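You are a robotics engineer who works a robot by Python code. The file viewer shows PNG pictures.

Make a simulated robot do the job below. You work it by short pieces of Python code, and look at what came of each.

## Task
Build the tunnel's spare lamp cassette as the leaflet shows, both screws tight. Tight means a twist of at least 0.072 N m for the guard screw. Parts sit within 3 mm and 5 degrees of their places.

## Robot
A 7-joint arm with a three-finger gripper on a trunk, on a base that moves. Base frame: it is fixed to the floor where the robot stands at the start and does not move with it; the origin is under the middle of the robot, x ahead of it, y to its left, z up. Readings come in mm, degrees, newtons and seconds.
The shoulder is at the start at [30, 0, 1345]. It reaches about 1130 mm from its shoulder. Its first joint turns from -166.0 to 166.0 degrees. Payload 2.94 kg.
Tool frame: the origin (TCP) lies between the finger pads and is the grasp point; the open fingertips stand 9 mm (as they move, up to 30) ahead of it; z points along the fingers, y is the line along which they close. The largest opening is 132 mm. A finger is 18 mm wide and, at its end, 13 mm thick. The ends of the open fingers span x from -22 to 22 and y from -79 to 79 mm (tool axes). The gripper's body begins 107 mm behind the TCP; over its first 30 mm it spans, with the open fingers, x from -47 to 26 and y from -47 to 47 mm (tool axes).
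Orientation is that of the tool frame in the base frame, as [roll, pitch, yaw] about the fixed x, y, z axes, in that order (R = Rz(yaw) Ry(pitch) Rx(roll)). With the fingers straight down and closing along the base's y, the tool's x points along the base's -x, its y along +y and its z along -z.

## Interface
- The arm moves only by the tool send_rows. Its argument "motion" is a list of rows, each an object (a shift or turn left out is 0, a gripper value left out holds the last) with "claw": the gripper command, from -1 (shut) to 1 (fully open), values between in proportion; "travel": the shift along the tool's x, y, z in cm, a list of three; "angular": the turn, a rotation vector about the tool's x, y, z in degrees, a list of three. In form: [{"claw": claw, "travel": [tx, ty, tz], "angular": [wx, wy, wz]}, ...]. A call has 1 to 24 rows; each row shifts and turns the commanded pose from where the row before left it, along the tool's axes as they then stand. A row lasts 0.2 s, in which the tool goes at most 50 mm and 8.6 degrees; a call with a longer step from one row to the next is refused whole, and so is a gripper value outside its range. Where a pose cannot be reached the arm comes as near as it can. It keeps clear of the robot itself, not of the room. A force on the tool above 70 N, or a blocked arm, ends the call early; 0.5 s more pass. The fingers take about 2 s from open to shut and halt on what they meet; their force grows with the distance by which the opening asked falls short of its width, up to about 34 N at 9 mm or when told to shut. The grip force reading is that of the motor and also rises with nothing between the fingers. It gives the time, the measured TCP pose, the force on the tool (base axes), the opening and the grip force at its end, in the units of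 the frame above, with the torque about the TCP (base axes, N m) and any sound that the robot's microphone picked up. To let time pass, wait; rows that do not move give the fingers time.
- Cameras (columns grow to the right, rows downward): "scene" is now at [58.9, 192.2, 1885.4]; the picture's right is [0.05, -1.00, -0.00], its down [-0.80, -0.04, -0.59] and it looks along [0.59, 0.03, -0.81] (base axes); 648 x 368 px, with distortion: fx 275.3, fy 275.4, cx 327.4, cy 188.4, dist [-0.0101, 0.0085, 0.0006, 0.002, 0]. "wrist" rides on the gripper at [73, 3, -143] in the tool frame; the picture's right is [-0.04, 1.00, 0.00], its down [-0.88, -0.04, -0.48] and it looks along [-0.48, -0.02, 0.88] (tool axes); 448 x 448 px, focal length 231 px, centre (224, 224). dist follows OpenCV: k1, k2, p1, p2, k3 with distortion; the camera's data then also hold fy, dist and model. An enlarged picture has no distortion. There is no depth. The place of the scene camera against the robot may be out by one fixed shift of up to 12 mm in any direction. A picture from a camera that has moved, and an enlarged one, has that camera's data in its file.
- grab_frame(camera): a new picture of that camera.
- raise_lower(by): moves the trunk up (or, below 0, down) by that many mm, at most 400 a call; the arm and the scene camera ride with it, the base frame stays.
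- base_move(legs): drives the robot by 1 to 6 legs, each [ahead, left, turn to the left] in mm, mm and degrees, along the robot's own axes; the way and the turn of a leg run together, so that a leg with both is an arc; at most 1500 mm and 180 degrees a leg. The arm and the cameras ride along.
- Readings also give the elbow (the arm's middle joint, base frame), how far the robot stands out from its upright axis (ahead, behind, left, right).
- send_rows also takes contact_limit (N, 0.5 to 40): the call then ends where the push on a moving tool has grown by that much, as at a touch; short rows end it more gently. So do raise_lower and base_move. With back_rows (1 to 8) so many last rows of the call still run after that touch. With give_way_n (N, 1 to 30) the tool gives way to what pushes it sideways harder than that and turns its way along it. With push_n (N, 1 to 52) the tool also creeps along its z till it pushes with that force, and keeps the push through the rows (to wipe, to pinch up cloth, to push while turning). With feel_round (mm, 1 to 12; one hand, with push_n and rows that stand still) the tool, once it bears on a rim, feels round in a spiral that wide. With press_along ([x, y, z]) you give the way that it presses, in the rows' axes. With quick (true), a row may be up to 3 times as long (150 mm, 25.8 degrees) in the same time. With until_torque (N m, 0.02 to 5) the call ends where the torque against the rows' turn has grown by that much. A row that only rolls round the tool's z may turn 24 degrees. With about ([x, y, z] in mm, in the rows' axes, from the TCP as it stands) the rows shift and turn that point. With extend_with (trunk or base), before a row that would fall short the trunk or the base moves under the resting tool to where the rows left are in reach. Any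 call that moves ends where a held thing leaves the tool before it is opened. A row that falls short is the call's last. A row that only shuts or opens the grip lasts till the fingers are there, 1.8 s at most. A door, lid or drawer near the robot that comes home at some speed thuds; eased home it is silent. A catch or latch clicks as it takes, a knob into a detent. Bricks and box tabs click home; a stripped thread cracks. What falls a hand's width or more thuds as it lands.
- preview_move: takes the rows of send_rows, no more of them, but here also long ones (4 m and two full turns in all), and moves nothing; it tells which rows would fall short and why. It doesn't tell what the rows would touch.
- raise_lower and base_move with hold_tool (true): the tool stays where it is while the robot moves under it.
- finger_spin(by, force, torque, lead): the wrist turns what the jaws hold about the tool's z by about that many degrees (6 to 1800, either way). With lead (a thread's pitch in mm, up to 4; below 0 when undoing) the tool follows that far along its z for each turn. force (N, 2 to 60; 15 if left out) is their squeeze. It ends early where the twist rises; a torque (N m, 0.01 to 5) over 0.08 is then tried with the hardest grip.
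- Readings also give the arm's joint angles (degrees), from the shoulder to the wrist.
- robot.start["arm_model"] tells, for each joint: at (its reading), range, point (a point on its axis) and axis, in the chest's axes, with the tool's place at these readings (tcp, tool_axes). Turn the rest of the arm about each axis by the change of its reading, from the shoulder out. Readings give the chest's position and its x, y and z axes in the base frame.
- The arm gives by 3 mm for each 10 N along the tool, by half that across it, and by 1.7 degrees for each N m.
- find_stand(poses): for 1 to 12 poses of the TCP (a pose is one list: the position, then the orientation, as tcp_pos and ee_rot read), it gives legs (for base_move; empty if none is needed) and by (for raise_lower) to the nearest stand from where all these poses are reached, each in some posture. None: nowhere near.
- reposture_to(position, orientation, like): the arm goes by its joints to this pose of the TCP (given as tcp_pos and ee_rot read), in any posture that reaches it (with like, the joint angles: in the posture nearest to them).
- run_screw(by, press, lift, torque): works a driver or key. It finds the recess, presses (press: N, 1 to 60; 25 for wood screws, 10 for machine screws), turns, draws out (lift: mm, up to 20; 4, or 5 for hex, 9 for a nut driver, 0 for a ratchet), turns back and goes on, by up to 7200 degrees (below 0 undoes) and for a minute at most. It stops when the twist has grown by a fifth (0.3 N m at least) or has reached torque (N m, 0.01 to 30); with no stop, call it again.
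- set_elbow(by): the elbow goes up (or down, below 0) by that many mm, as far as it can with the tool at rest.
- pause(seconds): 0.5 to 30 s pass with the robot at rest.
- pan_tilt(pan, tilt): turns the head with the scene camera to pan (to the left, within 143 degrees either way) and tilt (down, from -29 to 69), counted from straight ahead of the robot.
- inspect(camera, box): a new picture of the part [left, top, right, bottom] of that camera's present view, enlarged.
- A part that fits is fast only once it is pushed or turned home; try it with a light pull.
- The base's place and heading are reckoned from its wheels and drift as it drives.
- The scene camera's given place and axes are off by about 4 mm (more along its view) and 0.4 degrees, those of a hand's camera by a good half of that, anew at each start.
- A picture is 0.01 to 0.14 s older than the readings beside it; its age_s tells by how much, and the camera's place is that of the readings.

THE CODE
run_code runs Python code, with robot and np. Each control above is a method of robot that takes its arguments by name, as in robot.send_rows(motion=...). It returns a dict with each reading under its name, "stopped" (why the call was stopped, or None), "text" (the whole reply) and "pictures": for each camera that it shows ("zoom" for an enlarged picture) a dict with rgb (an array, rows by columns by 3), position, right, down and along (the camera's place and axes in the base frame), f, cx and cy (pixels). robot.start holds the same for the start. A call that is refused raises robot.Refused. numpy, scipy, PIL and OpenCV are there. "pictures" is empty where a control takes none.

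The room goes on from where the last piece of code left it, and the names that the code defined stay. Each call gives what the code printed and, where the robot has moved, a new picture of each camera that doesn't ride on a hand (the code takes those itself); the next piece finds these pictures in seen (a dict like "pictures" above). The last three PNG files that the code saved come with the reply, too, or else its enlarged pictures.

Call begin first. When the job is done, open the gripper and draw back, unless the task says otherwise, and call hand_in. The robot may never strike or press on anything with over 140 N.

Request:
begin()

```text
The code runs in /workdir/runs/start0.
t: 0.0
tcp_pos: [482.9, -235.8, 1131.2]
ee_rot: [-180.0, -0.1, 179.9]
force: [0.9, 0.4, -0.5]
wrist_torque: [-0.01, 0.02, -0.03]
gripper_width: 132.0
grasp_force: 0.0
joint angles: [27.7, 10.0, 31.8, 100.4, 0.1, 37.7, -27.8]
elbow: [223.7, -102.3, 1702.5]
trunk travel left (down, up): [-408.0, 132.0]
robot x, y, heading: [-3.2, 4.4, -0.0]
stands out: [548.0, 270.0, 273.0, 324.0]
chest position: [4.8, -1.7, 1342.6]
chest axes: [[1.0, 0.0, -0.0039], [0.0, 1.0, 0.0008], [0.0039, -0.0008, 1.0]]
head pan, tilt: [2.6, 53.4]
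at 0 s; pictures: scene
```

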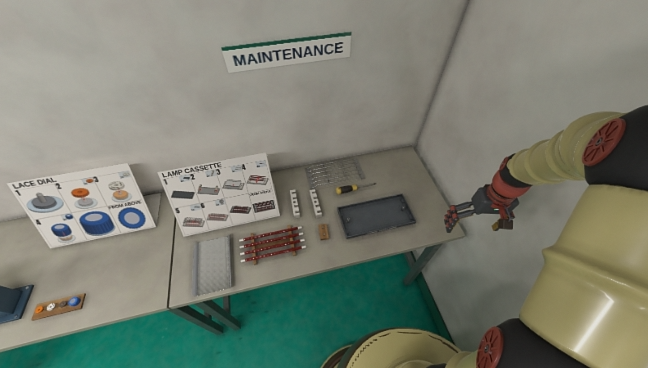

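```python
print(robot.start.keys())
from PIL import Image
def save(p,name):
    Image.fromarray(p['rgb']).save(name)
r=robot.inspect(camera="scene", box=[150,145,290,245]); save(r['pictures']['zoom'],'a.png'); print(r['text']); print(r['pictures']['zoom']['rgb'].shape)
r=robot.inspect(camera="scene", box=[180,205,340,305]); save(r['pictures']['zoom'],'b.png')
r=robot.inspect(camera="scene", box=[280,145,430,250]); save(r['pictures']['zoom'],'c.png')
print(robot.start['arm_model'])
```

```text
dict_keys(['stopped', 'text', 't', 'tcp_pos', 'ee_rot', 'force', 'wrist_torque', 'gripper_width', 'grasp_force', 'joint angles', 'elbow', 'trunk travel left (down, up)', 'robot x, y, heading', 'stands out', 'chest position', 'chest axes', 'head pan, tilt', 'pictures', 'arm_model'])
3.71 times; it has an f, cx and cy of its own
(372, 648, 3)
{'at': [27.71, 10.03, 31.79, 100.37, 0.12, 37.66, -27.81], 'range': [[-164.0, 164.0], [-84.0, 118.0], [-26.0, 95.0], [2.0, 147.0], [-164.0, 164.0], [-115.0, 115.0], [-172.0, 172.0]], 'point': [[25.4, 0.9, -176.8], [24.8, 1.1, 1.2], [58.4, -16.9, 221.5], [217.3, -100.5, 361.1], [318.3, -153.5, 282.6], [471.5, -233.7, 61.5], [472.0, -233.7, -8.5]], 'axis': [[0.0039, -0.0008, -1.0], [0.465, 0.8853, 0.0011], [0.465, 0.8853, 0.0011], [0.465, 0.8853, 0.0011], [0.5458, -0.2856, -0.7878], [0.4664, 0.8846, 0.0024], [0.0068, -0.0009, -1.0]], 'slides': [False, False, False, False, False, False, False], 'tcp': [473.3, -233.9, -206.5], 'tool_axes': [[-1.0, -0.0001, -0.0068], [-0.0001, 1.0, -0.0009], [0.0068, -0.0009, -1.0]]}
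at 0 s; pictures: a.png, b.png, c.png
```

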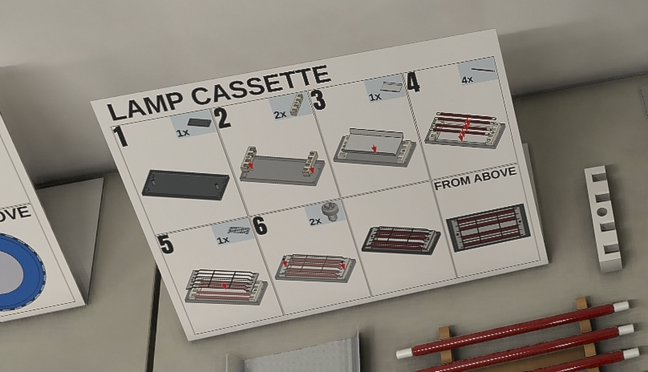

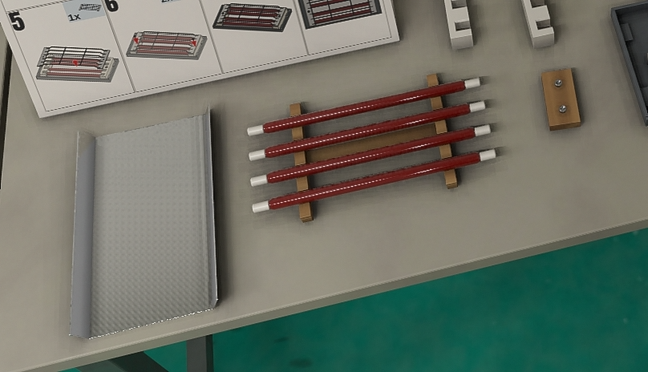

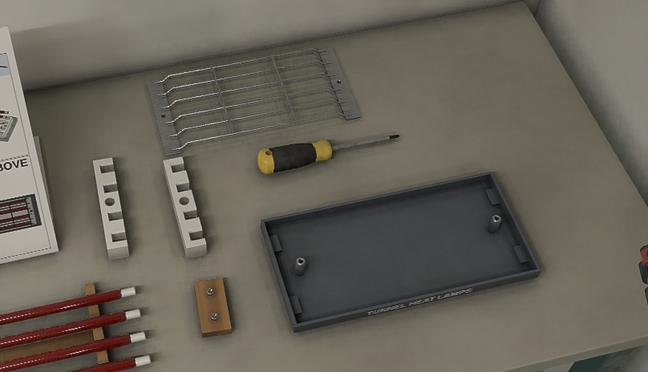

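```python
def zoom(box,name,cam='scene',up=1):
    r=robot.inspect(camera=cam, box=box); p=r['pictures']['zoom']
    im=Image.fromarray(p['rgb'])
    if up!=1: im=im.resize((int(im.width*up),int(im.height*up)),Image.LANCZOS)
    im.save(name); return p
zoom([168,160,228,200],'a.png',up=1.6)
zoom([215,155,275,195],'b.png',up=1.6)
zoom([178,192,238,232],'c.png',up=1.6)
p=robot.start['pictures']; print(p.keys()); print({k:v for k,v in p['scene'].items() if k!='rgb'})
```

```text
dict_keys(['scene', 'wrist'])
{'position': array([  58.9,  192.2, 1885.4]), 'right': array([ 0.0456, -0.999 , -0.001 ]), 'down': array([-0.8044, -0.0361, -0.593 ]), 'along': array([ 0.5924,  0.0278, -0.8052]), 'f': 275.3, 'cx': 327.4, 'cy': 188.4, 'fy': 275.4, 'dist': array([-0.0101,  0.0085,  0.0006,  0.002 ,  0.    ]), 'model': 'radial', 'age_s': 0.091}
at 0 s; pictures: a.png, b.png, c.png
```

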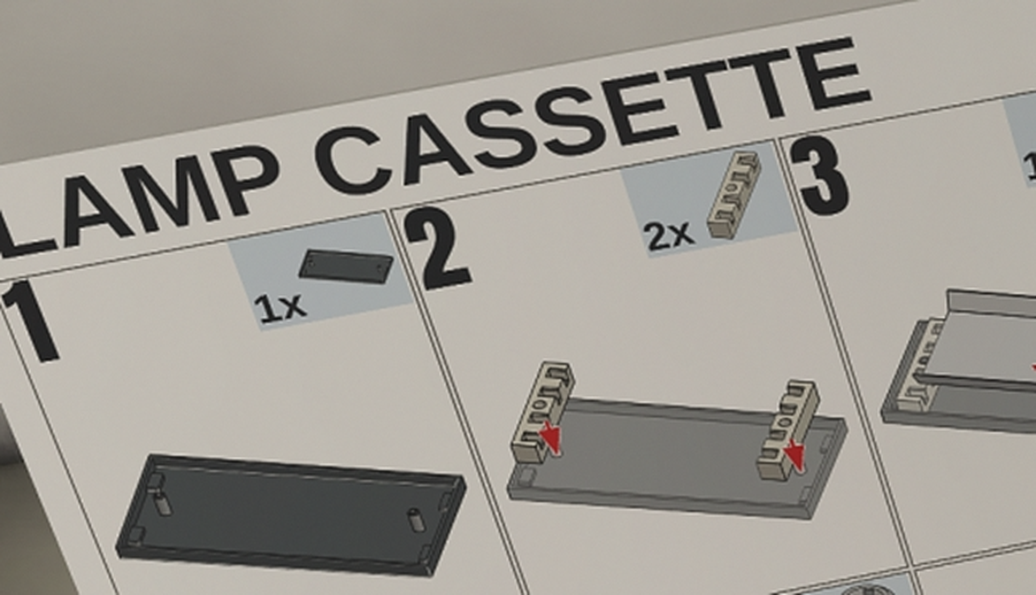

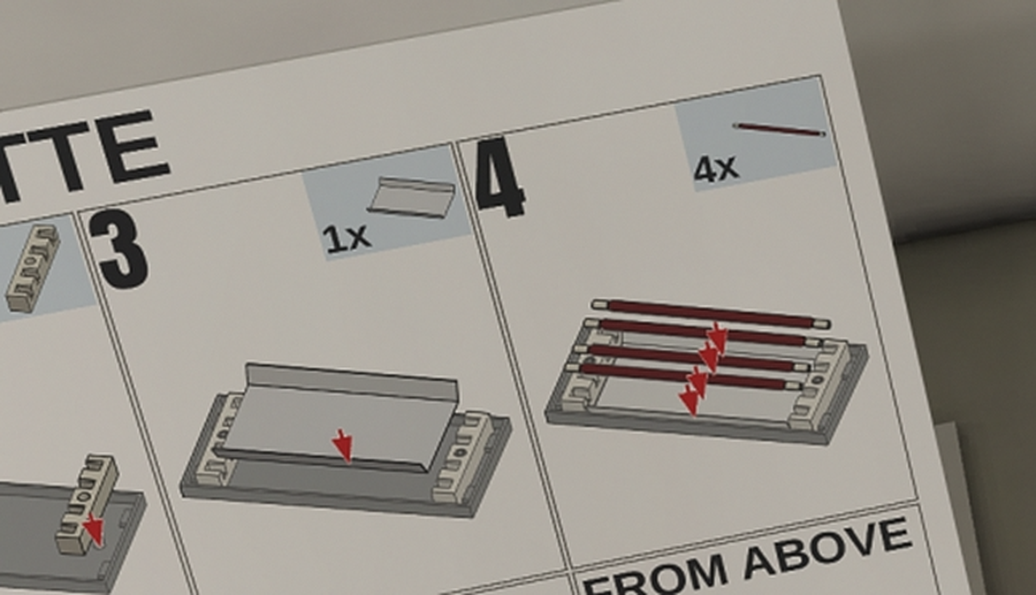

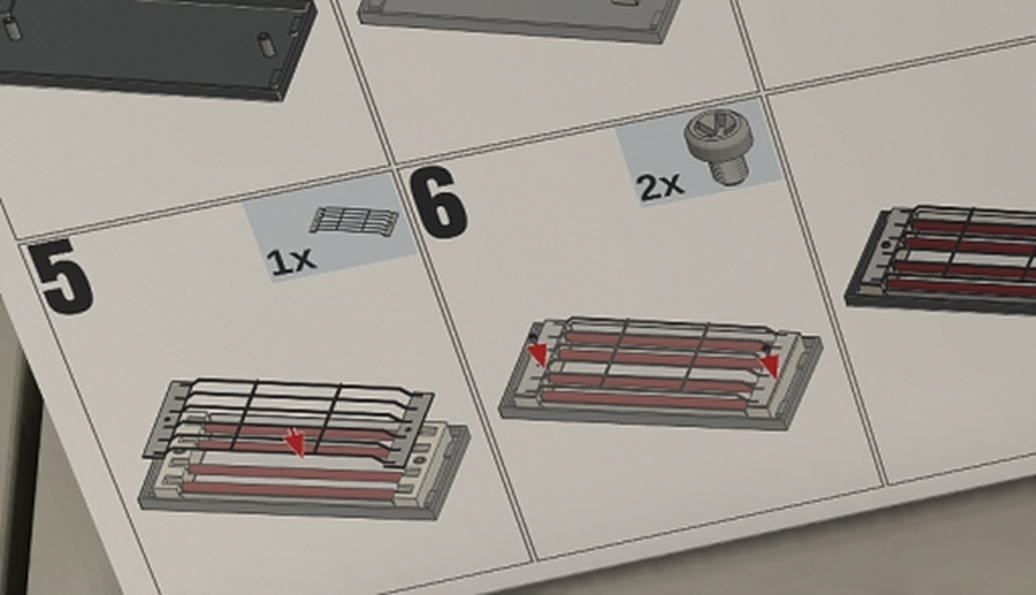

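```python
zoom([225,188,285,228],'a.png',up=1.6)
zoom([280,183,340,223],'b.png',up=1.6)
zoom([300,150,380,200],'c.png',up=1.6)
```

```text
at 0 s; pictures: a.png, b.png, c.png
```

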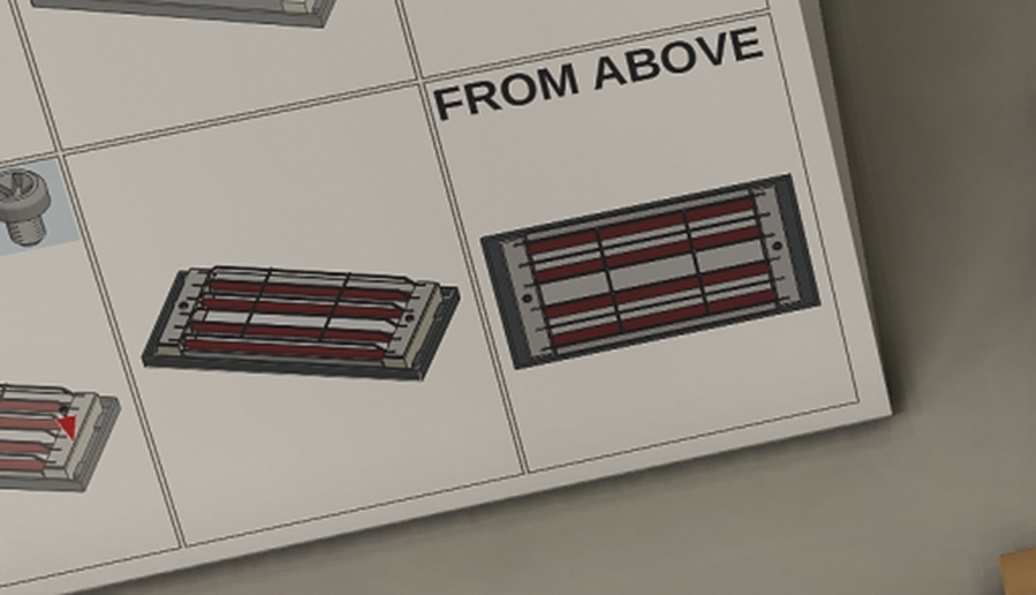

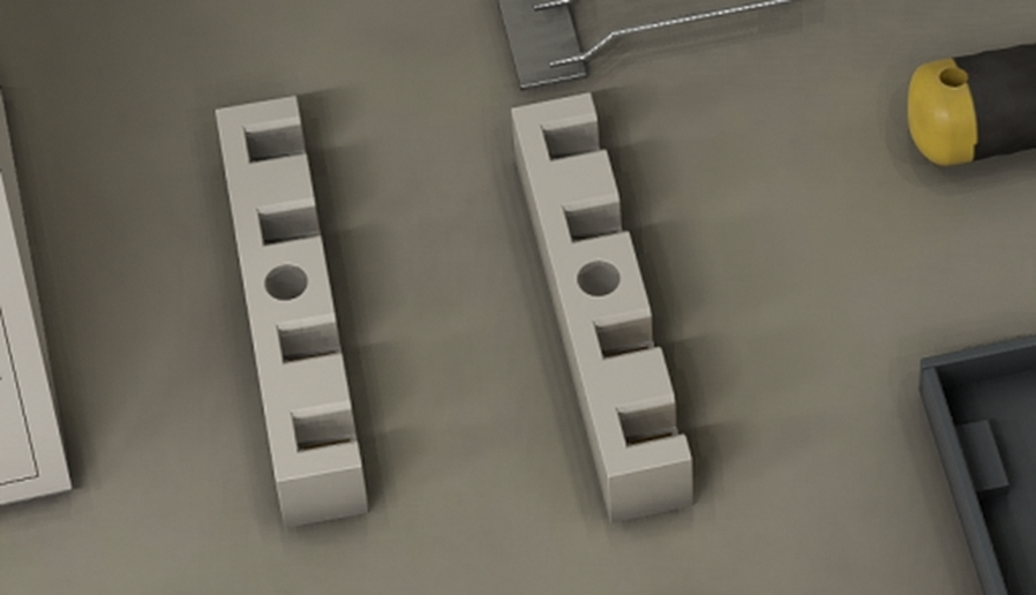

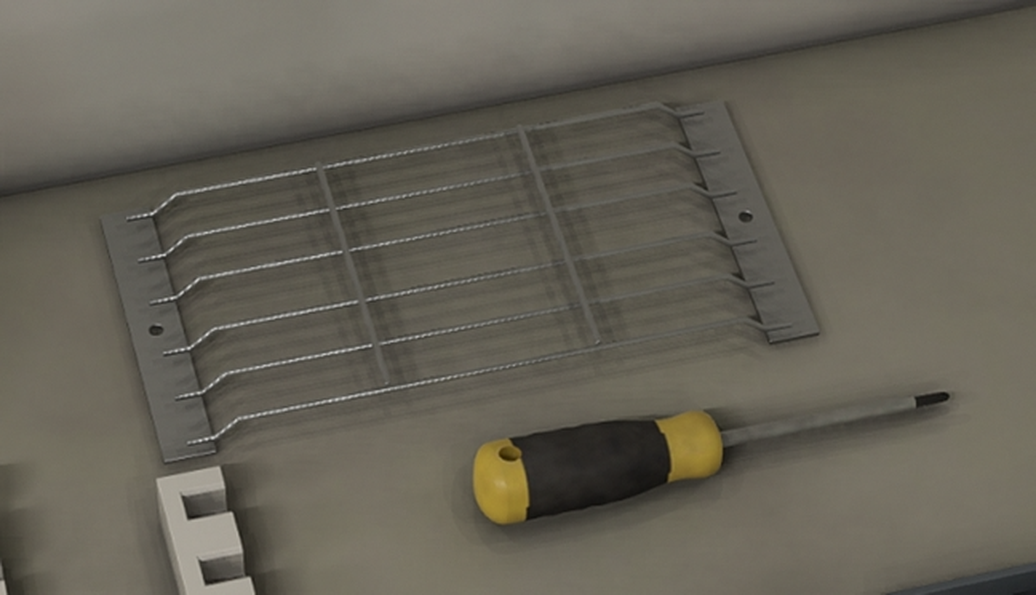

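```python
import cv2, time
from scipy.spatial.transform import Rotation as Rot
np.set_printoptions(precision=2, suppress=True, linewidth=150)
def ray(p,u,v):
    fx=p['f']; fy=p.get('fy',fx)
    if 'dist' in p and p['dist'] is not None:
        K=np.array([[fx,0,p['cx']],[0,fy,p['cy']],[0,0,1]])
        x,y=cv2.undistortPoints(np.array([[[u,v]]],float),K,np.array(p['dist'],float))[0,0]
    else:
        x=(u-p['cx'])/fx; y=(v-p['cy'])/fy
    d=x*np.array(p['right'])+y*np.array(p['down'])+np.array(p['along'])
    return np.array(p['position'],float), d/np.linalg.norm(d)
def onz(p,u,v,z):
    o,d=ray(p,u,v); return o+d*(z-o[2])/d[2]
def proj(p,X):
    X=np.array(X,float)-p['position']
    M=np.array([p['right'],p['down'],p['along']]).T
    c=np.linalg.solve(M,X); x,y=c[0]/c[2],c[1]/c[2]
    if 'dist' in p and p['dist'] is not None:
        k1,k2,p1,p2,k3=p['dist']; r2=x*x+y*y; s=1+k1*r2+k2*r2*r2+k3*r2**3
        x,y=x*s+2*p1*x*y+p2*(r2+2*x*x), y*s+p1*(r2+2*y*y)+2*p2*x*y
    return np.array([p['f']*x+p['cx'], p.get('fy',p['f'])*y+p['cy']])
def tri(obs):
    A=np.zeros((3,3)); b=np.zeros(3)
    rs=[ray(*o) for o in obs]
    for o,d in rs:
        P=np.eye(3)-np.outer(d,d); A+=P; b+=P@o
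    X=np.linalg.solve(A,b)
    return X,[float(np.linalg.norm(np.cross(X-o,d))) for o,d in rs]
r=robot.grab_frame(camera='wrist'); w=r['pictures']['wrist']; print(r['text']); print({k:v for k,v in w.items() if k!='rgb'})
Image.fromarray(w['rgb']).resize((896,896),Image.LANCZOS).save('a.png')
S0=robot.start['pictures']['scene']
zoom([330,185,425,245],'b.png',up=1.6)
zoom([308,216,344,246],'c.png',up=1.6)
```

```text
taken
{'position': array([ 408.1, -232.4, 1275.7]), 'right': array([0.04, 1.  , 0.  ]), 'down': array([ 0.88, -0.04,  0.48]), 'along': array([ 0.47, -0.02, -0.88]), 'f': 230.6, 'cx': 224.0, 'cy': 224.0, 'age_s': 0.095}
at 0 s; pictures: a.png, b.png, c.png
```

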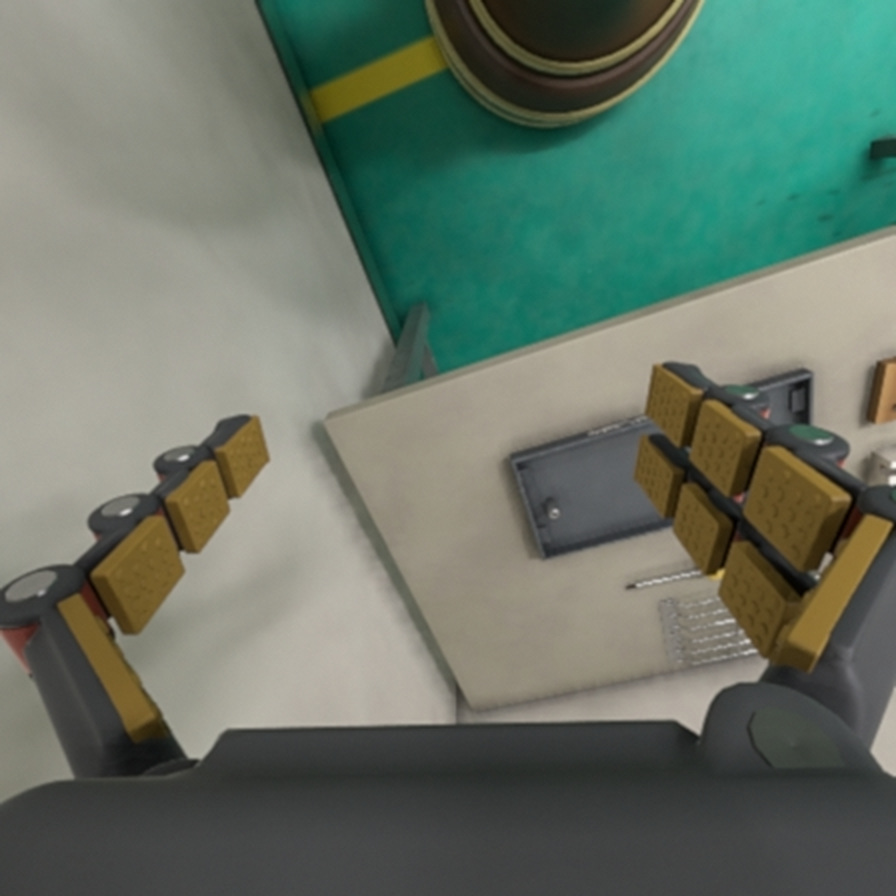

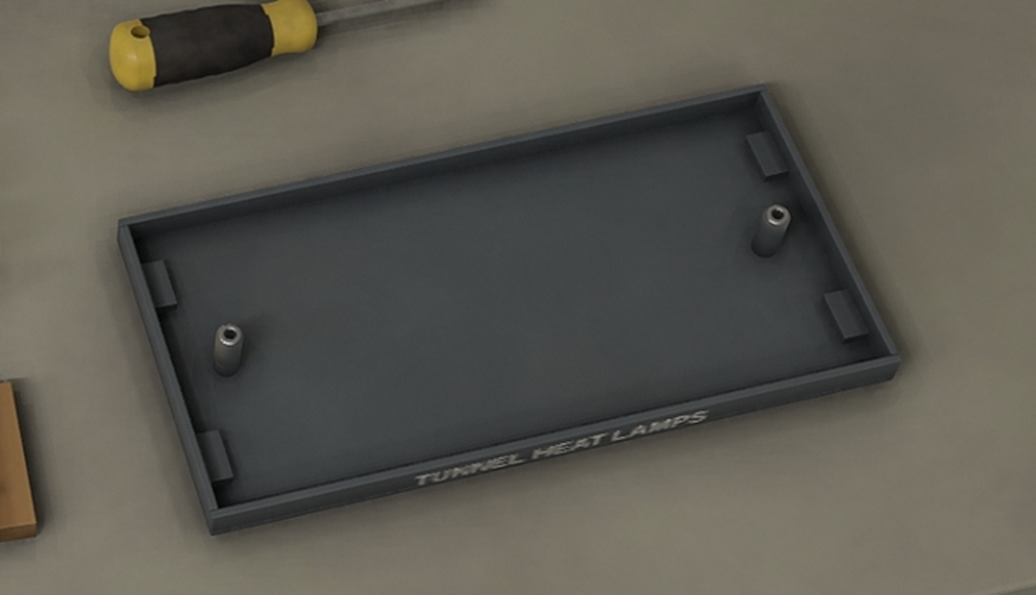

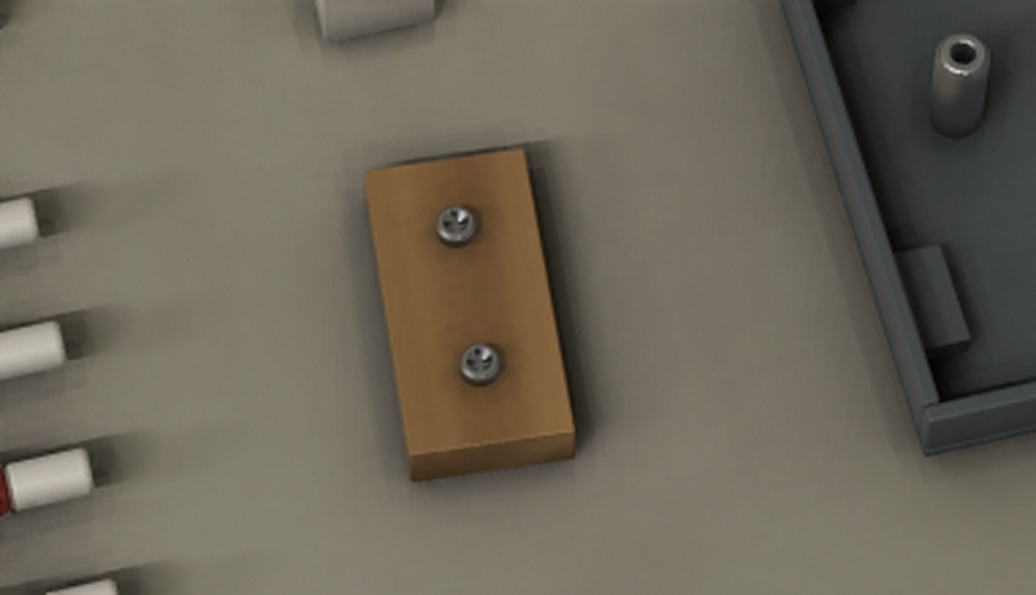

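```python
print(tri([(S0,373.5,183.3),(w,313.5,293)]))
print(tri([(S0,466,235),(w,163,208.5)]))
print(tri([(S0,401.2,206.5),(w,277,256.5)]))
print(tri([(S0,412.5,221),(w,255.5,227.5)]))
print(tri([(S0,414,147),(w,235,355)]))
```

```text
(array([904.75,   1.5 , 791.56]), [0.7419786872057216, 0.7419786872055592])
(array([ 610.91, -368.29,  831.05]), [5.626776756512933, 5.626776756512817])
(array([ 759.18, -115.46,  810.26]), [1.9612527576168832, 1.9612527576168792])
(array([ 695.64, -166.11,  781.66]), [6.7510947243497, 6.751094724349732])
(array([1148.01, -228.08,  813.45]), [0.1065593505516761, 0.10655935055180898])
at 0 s; pictures: none, as the robot has not moved
```

```python
Z=790
for n,(u,v) in dict(trayFL=(347,239),trayFR=(414,223),trayBL=(338,208),trayBR=(402,195),h1=(295,205),h2=(316,204),block=(324,232),lampL=(242,254),lampR=(303,236),refl_FL=(194,295),refl_FR=(233,286),refl_BL=(195,241),refl_BR=(231,235),guardL=(309,178),guardR=(360,168),sdb=(336,191),sdt=(374,183.5),edgeL=(170,307),edgeR=(466,235),backR=(414,147),backL=(277,170),leafL=(183,237),leafR=(280,215)).items():
    print(n,onz(S0,u,v,Z))
```

```text
trayFL [595.56 132.45 790.  ]
trayFR [ 688.49 -169.6   790.  ]
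trayBL [752.93 175.12 790.  ]
trayBR [ 841.39 -133.23  790.  ]
h1 [760.46 378.88 790.  ]
h2 [770.59 279.88 790.  ]
block [624.81 234.2  790.  ]
lampL [505.93 574.27 790.  ]
lampR [601.1  325.22 790.  ]
refl_FL [331.64 722.02 790.  ]
refl_FR [372.68 579.46 790.  ]
refl_BL [555.44 793.05 790.  ]
refl_BR [591.23 643.1  790.  ]
guardL [926.21 326.51 790.  ]
guardR [1004.66   65.94  790.  ]
sdb [850.88 187.14 790.  ]
sdt [905.71  -1.49 790.  ]
edgeL [284.32 798.34 790.  ]
edgeR [ 638.51 -388.99  790.  ]
backR [1171.72 -237.18  790.  ]
backL [971.85 497.63 790.  ]
leafL [571.83 852.39 790.  ]
leafR [702.65 441.88 790.  ]
at 0 s; pictures: none, as the robot has not moved
```

```python
ST={'r':robot.start}
def upd(r):
    if 'tcp_pos' in r: ST['r']=r
    return r
def P(): return np.array(ST['r']['tcp_pos'],float)
def RR(): return Rot.from_euler('xyz',ST['r']['ee_rot'],degrees=True).as_matrix()
def brief(r=None):
    r=r or ST['r']
    print('t',r['t'],'p',r['tcp_pos'],'rot',r['ee_rot'],'F',r['force'],'T',r['wrist_torque'],'w',r['gripper_width'],'gf',r['grasp_force'],'stop',r['stopped'])
r=upd(robot.pan_tilt(pan=15,tilt=69)); print(r['text']); print(r.keys())
```

```text
t: 1.2
tcp_pos: [483.1, -235.8, 1131.5]
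ee_rot: [179.9, -0.1, 179.9]
force: [-0.3, 0.1, 0.1]
wrist_torque: [0.02, -0.01, -0.01]
gripper_width: 132.0
grasp_force: 0.1
joint angles: [27.7, 10.1, 31.7, 100.3, 0.1, 37.8, -27.8]
elbow: [223.7, -102.3, 1702.5]
trunk travel left (down, up): [-408.0, 132.0]
robot x, y, heading: [-3.2, 4.4, -0.0]
stands out: [549.0, 270.0, 288.0, 324.0]
chest position: [4.9, -1.7, 1342.6]
chest axes: [[1.0, 0.0, -0.0039], [0.0, 1.0, 0.0008], [0.0039, -0.0008, 1.0]]
head pan, tilt: [15.0, 68.8]
dict_keys(['stopped', 'text', 't', 'tcp_pos', 'ee_rot', 'force', 'wrist_torque', 'gripper_width', 'grasp_force', 'joint angles', 'elbow', 'trunk travel left (down, up)', 'robot x, y, heading', 'stands out', 'chest position', 'chest axes', 'head pan, tilt', 'pictures'])
at 1 s; pictures: scene
```

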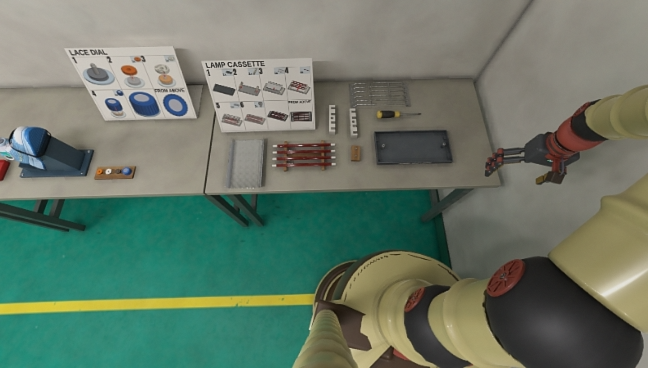

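```python
r=upd(robot.base_move(legs=[[0,0,16.6],[180,30,0]])); print(r['text'])
r=upd(robot.pan_tilt(pan=-8,tilt=62)); brief()
```

```text
t: 4.7
tcp_pos: [692.2, -7.6, 1131.6]
ee_rot: [179.8, -0.3, -163.3]
force: [0.3, -0.7, -0.2]
wrist_torque: [-0.01, -0.01, -0.03]
gripper_width: 132.0
grasp_force: 0.0
joint angles: [27.7, 10.1, 31.8, 100.3, 0.1, 37.8, -27.8]
elbow: [403.2, 47.1, 1704.7]
trunk travel left (down, up): [-408.0, 132.0]
robot x, y, heading: [156.9, 78.3, 16.5]
stands out: [549.0, 297.0, 288.0, 324.0]
chest position: [166.1, 80.4, 1343.9]
chest axes: [[0.9577, 0.2876, -0.0044], [-0.2876, 0.9577, 0.0008], [0.0045, 0.0005, 1.0]]
head pan, tilt: [15.0, 68.8]
t 6.0 p [688.8, -6.2, 1131.7] rot [179.8, -0.2, -163.3] F [0.4, -0.1, -0.4] T [-0.01, -0.02, -0.01] w 132.0 gf 0.0 stop None
at 6 s; pictures: scene
```

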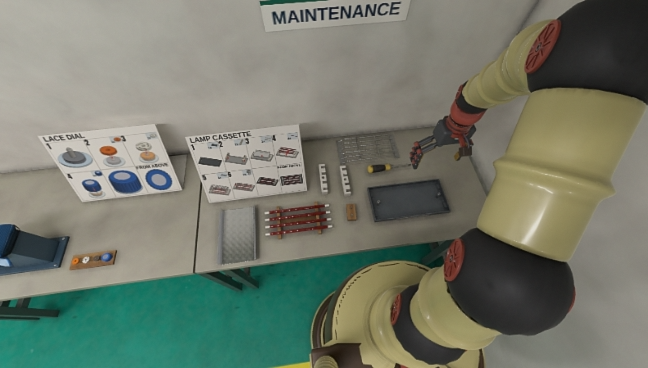

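```python
TH=16.6
RB=Rot.from_euler('z',TH,degrees=True).as_matrix()
def B(x): return RB.T@np.array(x,float)      # base -> bench
def W(x): return RB@np.array(x,float)        # bench -> base
def Pb(): return B(P())
def Rb(): return RB.T@RR()
def rz(d): return Rot.from_euler('z',d,degrees=True).as_matrix()
def ry(d): return Rot.from_euler('y',d,degrees=True).as_matrix()
def rx(d): return Rot.from_euler('x',d,degrees=True).as_matrix()
D0=np.diag([-1.,1,-1])
def down(psi=0,tilt=0): return rz(psi)@D0@ry(tilt)   # bench frame
def claw_of(wd): return float(np.clip(wd/66.0-1,-1,1))
def mkrows(p0,R0,p1,R1,step=30,ang=7,claw=None,n=None):
    rv=Rot.from_matrix(R0.T@R1).as_rotvec(degrees=True)
    n=n or max(1,int(np.ceil(np.linalg.norm(p1-p0)/step)),int(np.ceil(np.linalg.norm(rv)/ang)))
    rows=[]; Rk=R0.copy(); dR=Rot.from_rotvec(rv/n,degrees=True).as_matrix()
    for i in range(n):
        row={'travel':[float(v) for v in Rk.T@(p1-p0)/n/10],'angular':[float(v) for v in rv/n]}
        if claw is not None: row['claw']=claw
        rows.append(row); Rk=Rk@dR
    return rows
def bb(r=None):
    r=r or ST['r']
    R=RB.T@Rot.from_euler('xyz',r['ee_rot'],degrees=True).as_matrix()
    snd=[l for l in r['text'].split('\n') if not l.startswith(('t:','tcp_pos','ee_rot','force:','wrist_torque','gripper_width','grasp_force','joint angles','elbow','trunk travel','robot x','stands out','chest ','head pan'))]
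    print('t',r['t'],'pb',B(r['tcp_pos']).round(1),'zax',R[:,2].round(3),'psi',round(np.degrees(np.arctan2(-R[0,1],R[1,1])),1),'F',B(r['force']).round(1),'T',B(r['wrist_torque']).round(2),'w',r['gripper_width'],'gf',r['grasp_force'],'stop',r['stopped'],snd)
def send(rows,**kw):
    r=None
    for i in range(0,len(rows),24):
        r=upd(robot.send_rows(motion=rows[i:i+24],**kw))
        if r['stopped']: break
    return r
def go(p=None,R=None,step=30,ang=7,claw=None,fix=0,quiet=False,**kw):
    p=Pb() if p is None else np.array(p,float); R=Rb() if R is None else R
    r=send(mkrows(Pb(),Rb(),p,R,step,ang,claw),**kw)
    for k in range(fix):
        if r['stopped']: break
        e=np.linalg.norm(p-Pb()); ea=np.linalg.norm(Rot.from_matrix(Rb().T@R).as_rotvec(degrees=True))
        if e<0.4 and ea<0.3: break
        r=send(mkrows(Pb(),Rb(),p,R,step,ang)+[{}],**kw)
    if not quiet: bb(r)
    return r
def grip(wd=None,claw=None,n=1,quiet=False):
    c=claw_of(wd) if claw is None else claw
    r=send([{'claw':c}]+[{} for i in range(n)])
    if not quiet: bb(r)
    return r
def cb(p):
    q=dict(p)
    for k in ('position','right','down','along'): q[k]=B(p[k])
    return q
def wshot(name=None,up=2):
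    p=cb(robot.grab_frame(camera='wrist')['pictures']['wrist'])
    if name: Image.fromarray(p['rgb']).resize((448*up,448*up),Image.LANCZOS).save(name)
    return p
def sshot(name=None):
    p=cb(robot.grab_frame(camera='scene')['pictures']['scene'])
    if name: save(p,name)
    return p
def zm(cam,box,name=None,up=1):
    p=cb(robot.inspect(camera=cam,box=[float(b) for b in box])['pictures']['zoom'])
    if name:
        im=Image.fromarray(p['rgb'])
        if up!=1: im=im.resize((int(im.width*up),int(im.height*up)),Image.LANCZOS)
        im.save(name)
    return p
bb()
grip(claw=-1,n=3)
w=wshot('a.png')
s=sshot(); uv=proj(s,Pb()); print(uv)
z=zm('scene',[uv[0]-40,uv[1]-40,uv[0]+60,uv[1]+20],'b.png',1.6)
z=zm('wrist',[170,150,290,270],'c.png',2); print(z['rgb'].shape, z['f'],z['cx'],z['cy'])
```

```text
t 6.0 pb [ 658.3 -202.7 1131.7] zax [-0.  0. -1.] psi 0.1 F [ 0.4 -0.2 -0.4] T [-0.02 -0.02 -0.01] w 132.0 gf 0.0 stop None []
t 9.6 pb [ 658.3 -202.8 1133.2] zax [-0.    0.01 -1.  ] psi 0.1 F [ 0.  -0.2 -0.3] T [ 0.01  0.02 -0.04] w 0.0 gf 25.6 stop None ['mean force: [-0.04, -0.18, -0.03]', "joints allow a turn about the tool's z of: [200.0, -140.0]"]
[436.38 161.68]
(448, 448, 3) 860.9 201.6 276.3
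at 10 s; pictures: scene, a.png, b.png, c.png
```

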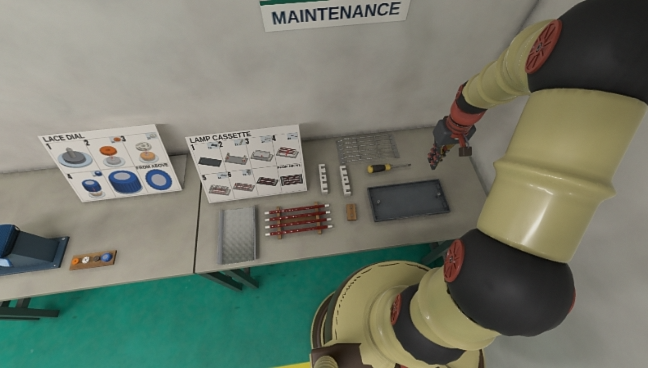

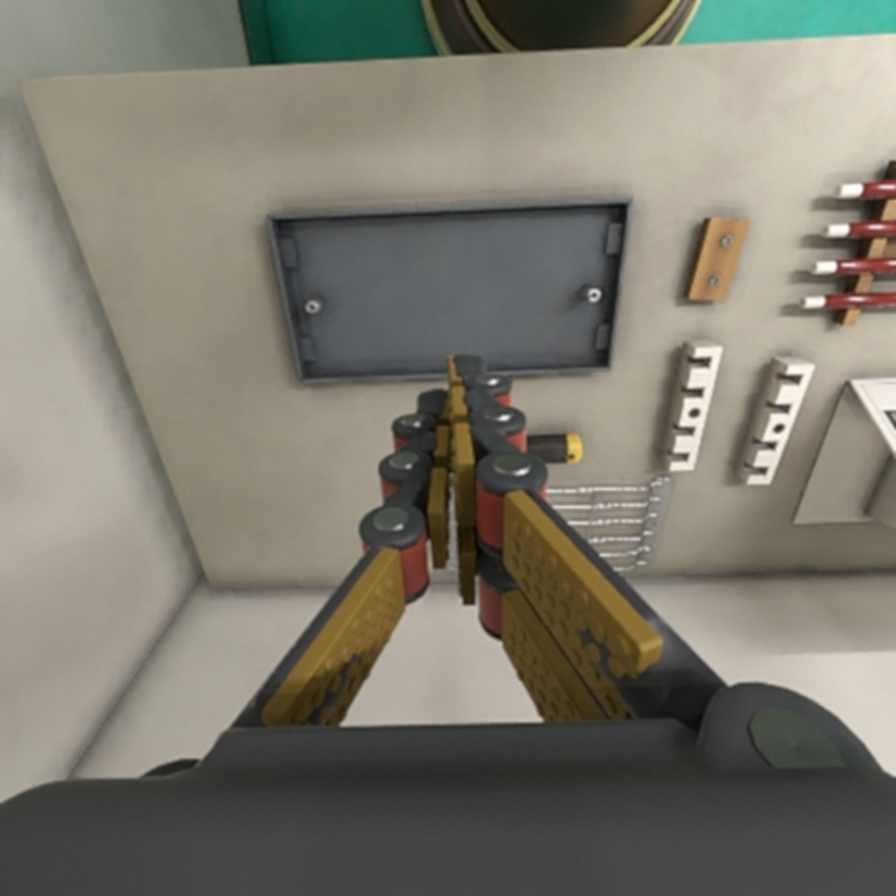

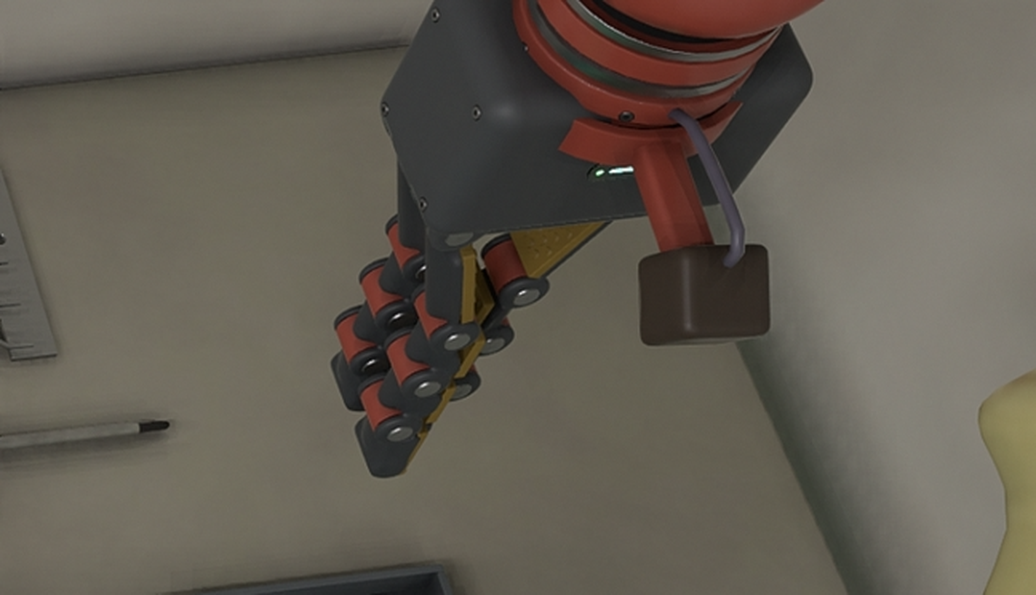

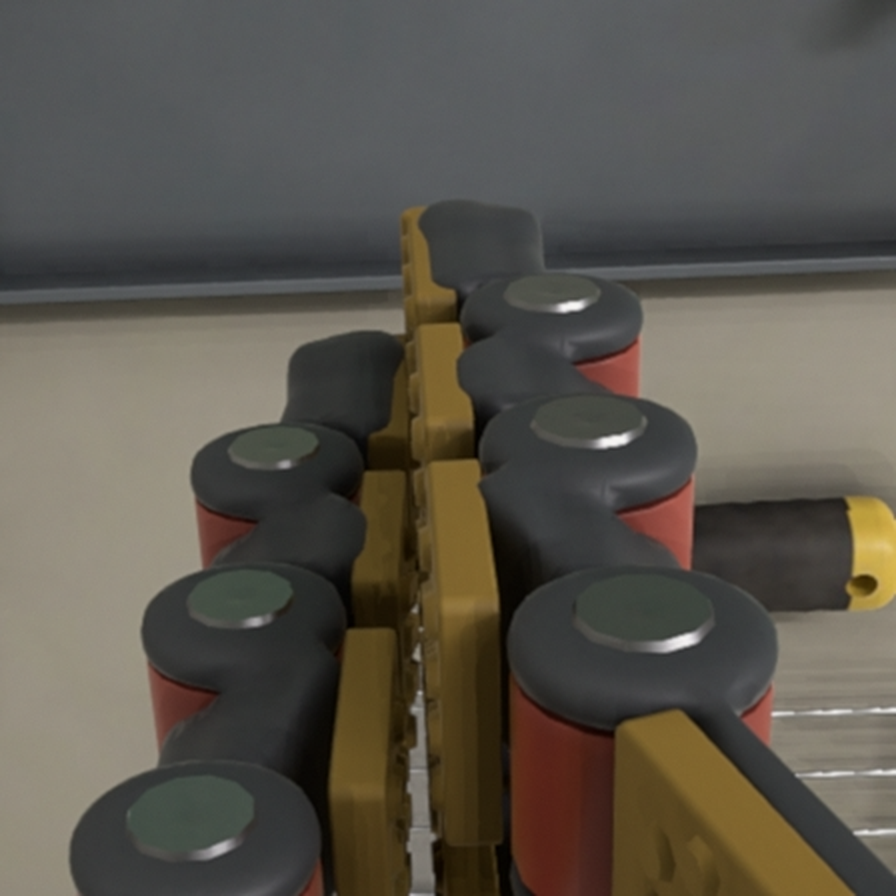

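```python
from PIL import ImageDraw
CAL={'wrist':(np.zeros(3),np.zeros(3))}
def projN(p,X):
    M=np.array([p['right'],p['down'],p['along']]).T
    c=np.linalg.solve(M,(X.reshape(-1,3)-p['position']).T)
    x,y=c[0]/c[2],c[1]/c[2]
    if 'dist' in p and p['dist'] is not None:
        k1,k2,p1,p2,k3=p['dist']; r2=x*x+y*y; s=1+k1*r2+k2*r2*r2+k3*r2**3
        x,y=x*s+2*p1*x*y+p2*(r2+2*x*x), y*s+p1*(r2+2*y*y)+2*p2*x*y
    return np.stack([p['f']*x+p['cx'], p.get('fy',p['f'])*y+p['cy']],-1).reshape(X.shape[:-1]+(2,))
def ortho(p,ca,cl,z,ha,hl,res=0.25,name=None,grid=10,marks=[],gain=1.0):
    # top-down: up = +a, right = -l
    na=int(2*ha/res); nl=int(2*hl/res)
    A=ca+ha-(np.arange(na)+0.5)*res; L=cl+hl-(np.arange(nl)+0.5)*res
    X=np.stack(list(np.meshgrid(A,L,indexing='ij'))+[np.full((na,nl),float(z))],-1)
    uv=(projN(p,X)-0.5).astype(np.float32)
    im=cv2.remap(p['rgb'],uv[...,0],uv[...,1],cv2.INTER_CUBIC)
    if name:
        I=Image.fromarray(np.clip(im*float(gain),0,255).astype(np.uint8)); d=ImageDraw.Draw(I,'RGBA')
        if grid:
            for a in np.arange(np.ceil((ca-ha)/grid)*grid,ca+ha,grid):
                y=(ca+ha-a)/res; d.line([(0,y),(nl,y)],fill=(0,255,255,50)); d.text((2,y-11),'%g'%a,fill=(255,255,0,255))
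            for l in np.arange(np.ceil((cl-hl)/grid)*grid,cl+hl,grid):
                x=(cl+hl-l)/res; d.line([(x,0),(x,na)],fill=(0,255,255,50)); d.text((x+2,2),'%g'%l,fill=(255,255,0,255))
        for m in marks:
            x=(cl+hl-m[1])/res; y=(ca+ha-m[0])/res
            d.line([(x-6,y),(x+6,y)],fill=(255,0,0,255)); d.line([(x,y-6),(x,y+6)],fill=(255,0,0,255))
        I.save(name)
    return im
grip(claw=1)
go([700,-200,980],down(0),fix=1)
w1=wshot('a.png')
ortho(w1,690,-205,815,110,190,0.35,'b.png',grid=20)
```

```text
t 11.9 pb [ 658.8 -202.8 1133.7] zax [-0.  0. -1.] psi 0.2 F [1.  0.1 0. ] T [-0.02 -0.02 -0.02] w 131.5 gf 0.0 stop None ['mean force: [0.03, 0.01, 0.15]', "joints allow a turn about the tool's z of: [200.0, -140.0]"]
t 15.4 pb [ 700.3 -200.2  979.9] zax [ 0.  0. -1.] psi -0.4 F [1.  0.1 0.4] T [-0.03 -0.03  0.01] w 131.5 gf 0.0 stop None ["joints allow a turn about the tool's z of: [190.0, -140.0]"]
at 15 s; pictures: scene, a.png, b.png
```

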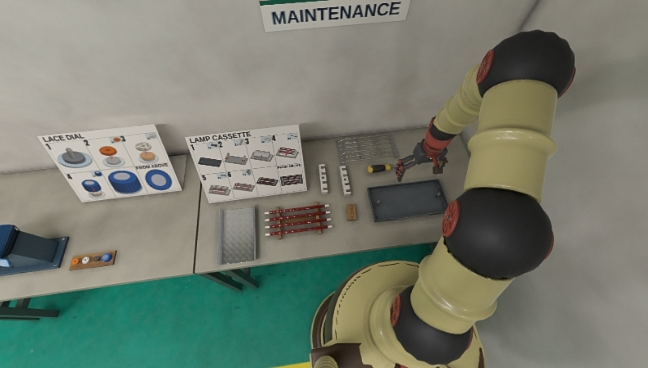

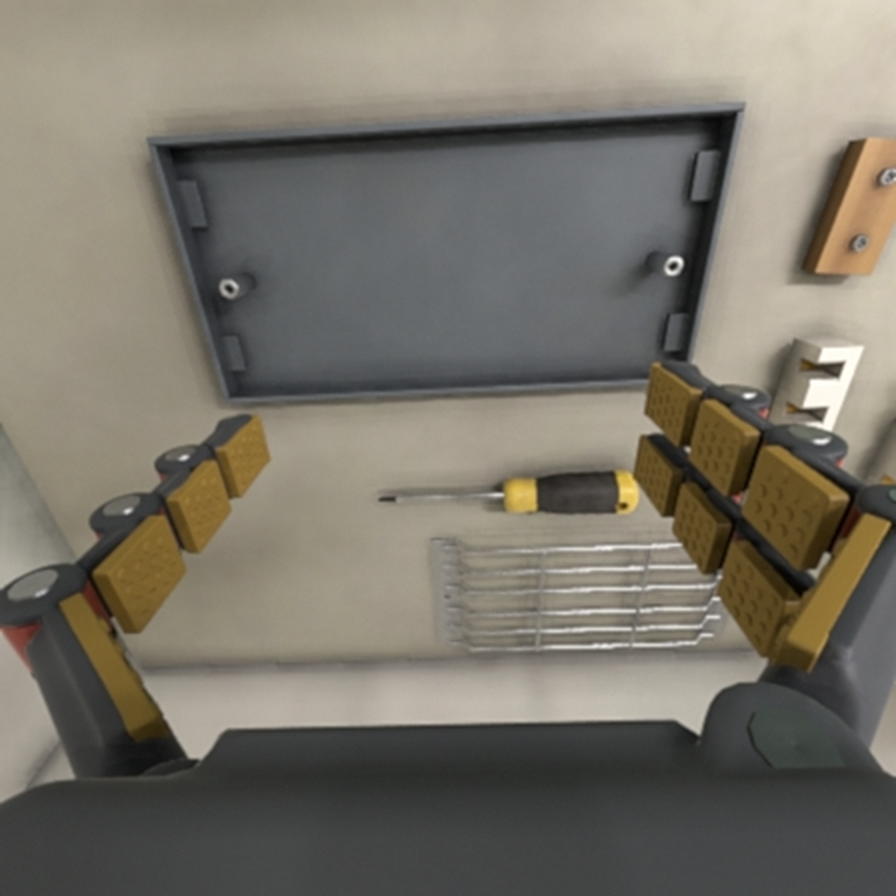

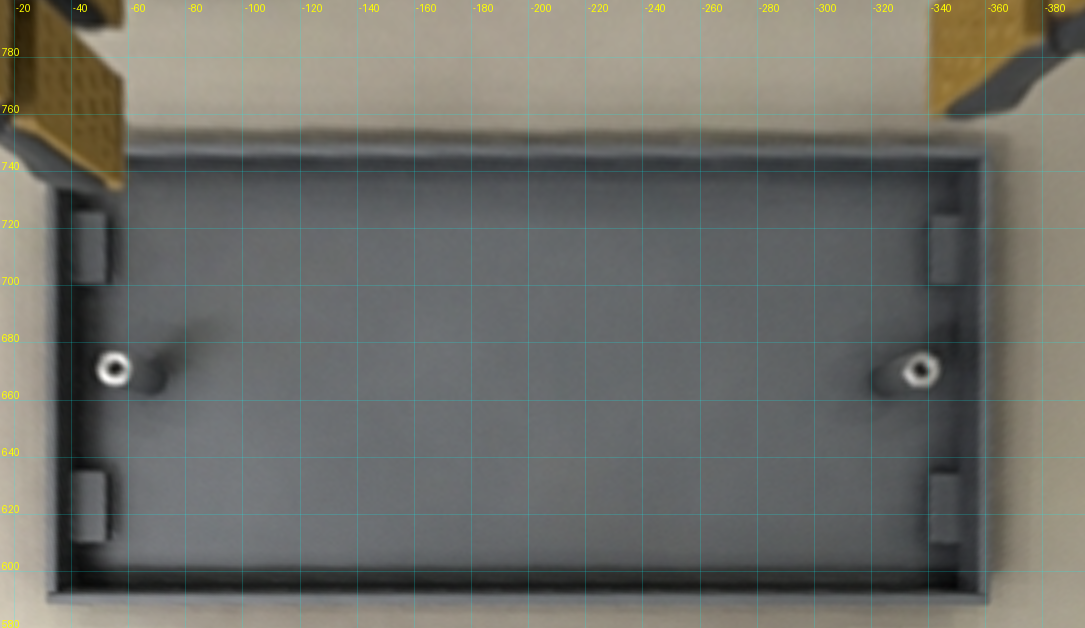

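```python
def zat(cam,X,half,name=None,up=1,p=None):
    p=p or (wshot() if cam=='wrist' else sshot())
    uv=proj(p,X)
    H,Wd=p['rgb'].shape[:2]
    hx=half*Wd/H; 
    u=float(np.clip(uv[0],hx,Wd-hx)); v=float(np.clip(uv[1],half,H-half))
    return zm(cam,[u-hx,v-half,u+hx,v+half],name,up)
VIEWS=[]
def view(pts):
    w=wshot(); d={'w':w,'p':Pb(),'R':Rb(),'z':{}}
    for k,X in pts.items():
        uv=proj(w,X)
        if 15<uv[0]<433 and 15<uv[1]<350:
            d['z'][k]=zat('wrist',X,37,p=w)
    VIEWS.append(d); return d
print(tri([(cb(w) if False else w,593.5/2,295/2),(w1,673/2,265.5/2)]))
print(tri([(w,313/2,306/2),(w1,229/2,288/2)]))
print(tri([(w,726/2,241/2),(w1,888/2,177/2)]))
print(tri([(w,714/2,281/2),(w1,859/2,243/2)]))
```

```text
(array([665.16, -73.03, 853.62]), [0.30849036449578937, 0.30849036449554706])
(array([ 666.4 , -325.55,  841.22]), [0.3111080826281824, 0.31110808262855544])
(array([628.18,  45.41, 832.48]), [0.05459543782837995, 0.05459543782852679])
(array([661.55,  43.28, 831.11]), [0.3709352395691921, 0.37093523956924807])
at 15 s; pictures: none, as the robot has not moved
```

```python
PT={'pL':np.array([665.,-70,842]),'pR':np.array([666.,-325,842]),'s1':np.array([628.,45,831]),'s2':np.array([661.5,43,831])}
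view(PT)
for p,psi in [([690,-40,960],0),([680,-20,960],45),([660,-30,960],90),([660,-200,980],90),([660,-300,960],45),([660,-300,960],0),([660,-260,960],-80),([660,-60,960],-90),([650,-30,960],-150)]:
    go(p,down(psi)); view(PT)
def mosaic(ims,cols,name,sz=None):
    ims=[Image.fromarray(i) if isinstance(i,np.ndarray) else i for i in ims]
    if sz: ims=[i.resize(sz,Image.LANCZOS) for i in ims]
    w_,h_=ims[0].size; rows=(len(ims)+cols-1)//cols
    M=Image.new('RGB',(cols*w_,rows*h_))
    for k,i in enumerate(ims): M.paste(i,((k%cols)*w_,(k//cols)*h_))
    M.save(name)
ims=[]
for i,d in enumerate(VIEWS):
    for k,z in d['z'].items():
        I=Image.fromarray(z['rgb']).resize((180,180)); ImageDraw.Draw(I).text((2,2),f'{i}{k}',fill=(255,255,0)); ims.append(I)
mosaic(ims,7,'a.png')
```

```text
t 17.7 pb [688.5 -41.6 960.2] zax [ 0. -0. -1.] psi 0.2 F [ 0.   0.1 -0.3] T [ 0.02 -0.01 -0.02] w 131.5 gf 0.0 stop None ["joints allow a turn about the tool's z of: [180.0, -160.0]"]
t 19.5 pb [679.9 -20.1 960.3] zax [-0.01  0.   -1.  ] psi 45.0 F [ 0.4 -0.3 -0.9] T [0.01 0.01 0.03] w 131.5 gf 0.5 stop None ["joints allow a turn about the tool's z of: [220.0, -120.0]"]
t 21.3 pb [659.8 -28.4 959. ] zax [ 0.  0. -1.] psi 90.1 F [ 0.2 -0.4  0.4] T [ 0.01 -0.03  0.  ] w 131.5 gf 0.1 stop None ["joints allow a turn about the tool's z of: [270.0, -70.0]"]
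t 23.7 pb [ 660.1 -200.   981.5] zax [ 0. -0. -1.] psi 89.8 F [ 0.3 -0.2 -0.2] T [-0.01  0.    0.  ] w 131.5 gf 0.0 stop None ["joints allow a turn about the tool's z of: [290.0, -50.0]"]
t 25.8 pb [ 660.4 -299.4  958.1] zax [ 0. -0. -1.] psi 45.0 F [ 0.5 -0.1 -0.9] T [-0.01  0.01 -0.01] w 131.5 gf 0.1 stop None ["joints allow a turn about the tool's z of: [250.0, -90.0]"]
t 27.6 pb [ 660.3 -302.9  961.2] zax [ 0.  0. -1.] psi -0.1 F [-0.5  1.2 -0.9] T [-0.02 -0.01 -0.01] w 131.5 gf 0.0 stop None ["joints allow a turn about the tool's z of: [200.0, -130.0]"]
t 30.3 pb [ 659.2 -258.7  958.2] zax [ 0. -0. -1.] psi -80.0 F [ 0.5 -0.9  0. ] T [ 0.05 -0.02 -0.01] w 131.5 gf 0.0 stop None ["joints allow a turn about the tool's z of: [120.0, -220.0]"]
t 32.8 pb [658.2 -60.4 960.2] zax [-0.01 -0.   -1.  ] psi -89.8 F [-0.   0.2  0.1] T [-0.01  0.02  0.01] w 131.5 gf 0.1 stop None ["joints allow a turn about the tool's z of: [90.0, -250.0]"]
t 35.1 pb [649.2 -28.2 962.1] zax [-0.   -0.01 -1.  ] psi -150.3 F [-0.2 -0.6  0. ] T [-0.04  0.    0.01] w 131.5 gf 0.0 stop None ["joints allow a turn about the tool's z of: [30.0, -310.0]"]
at 35 s; pictures: scene, a.png
```

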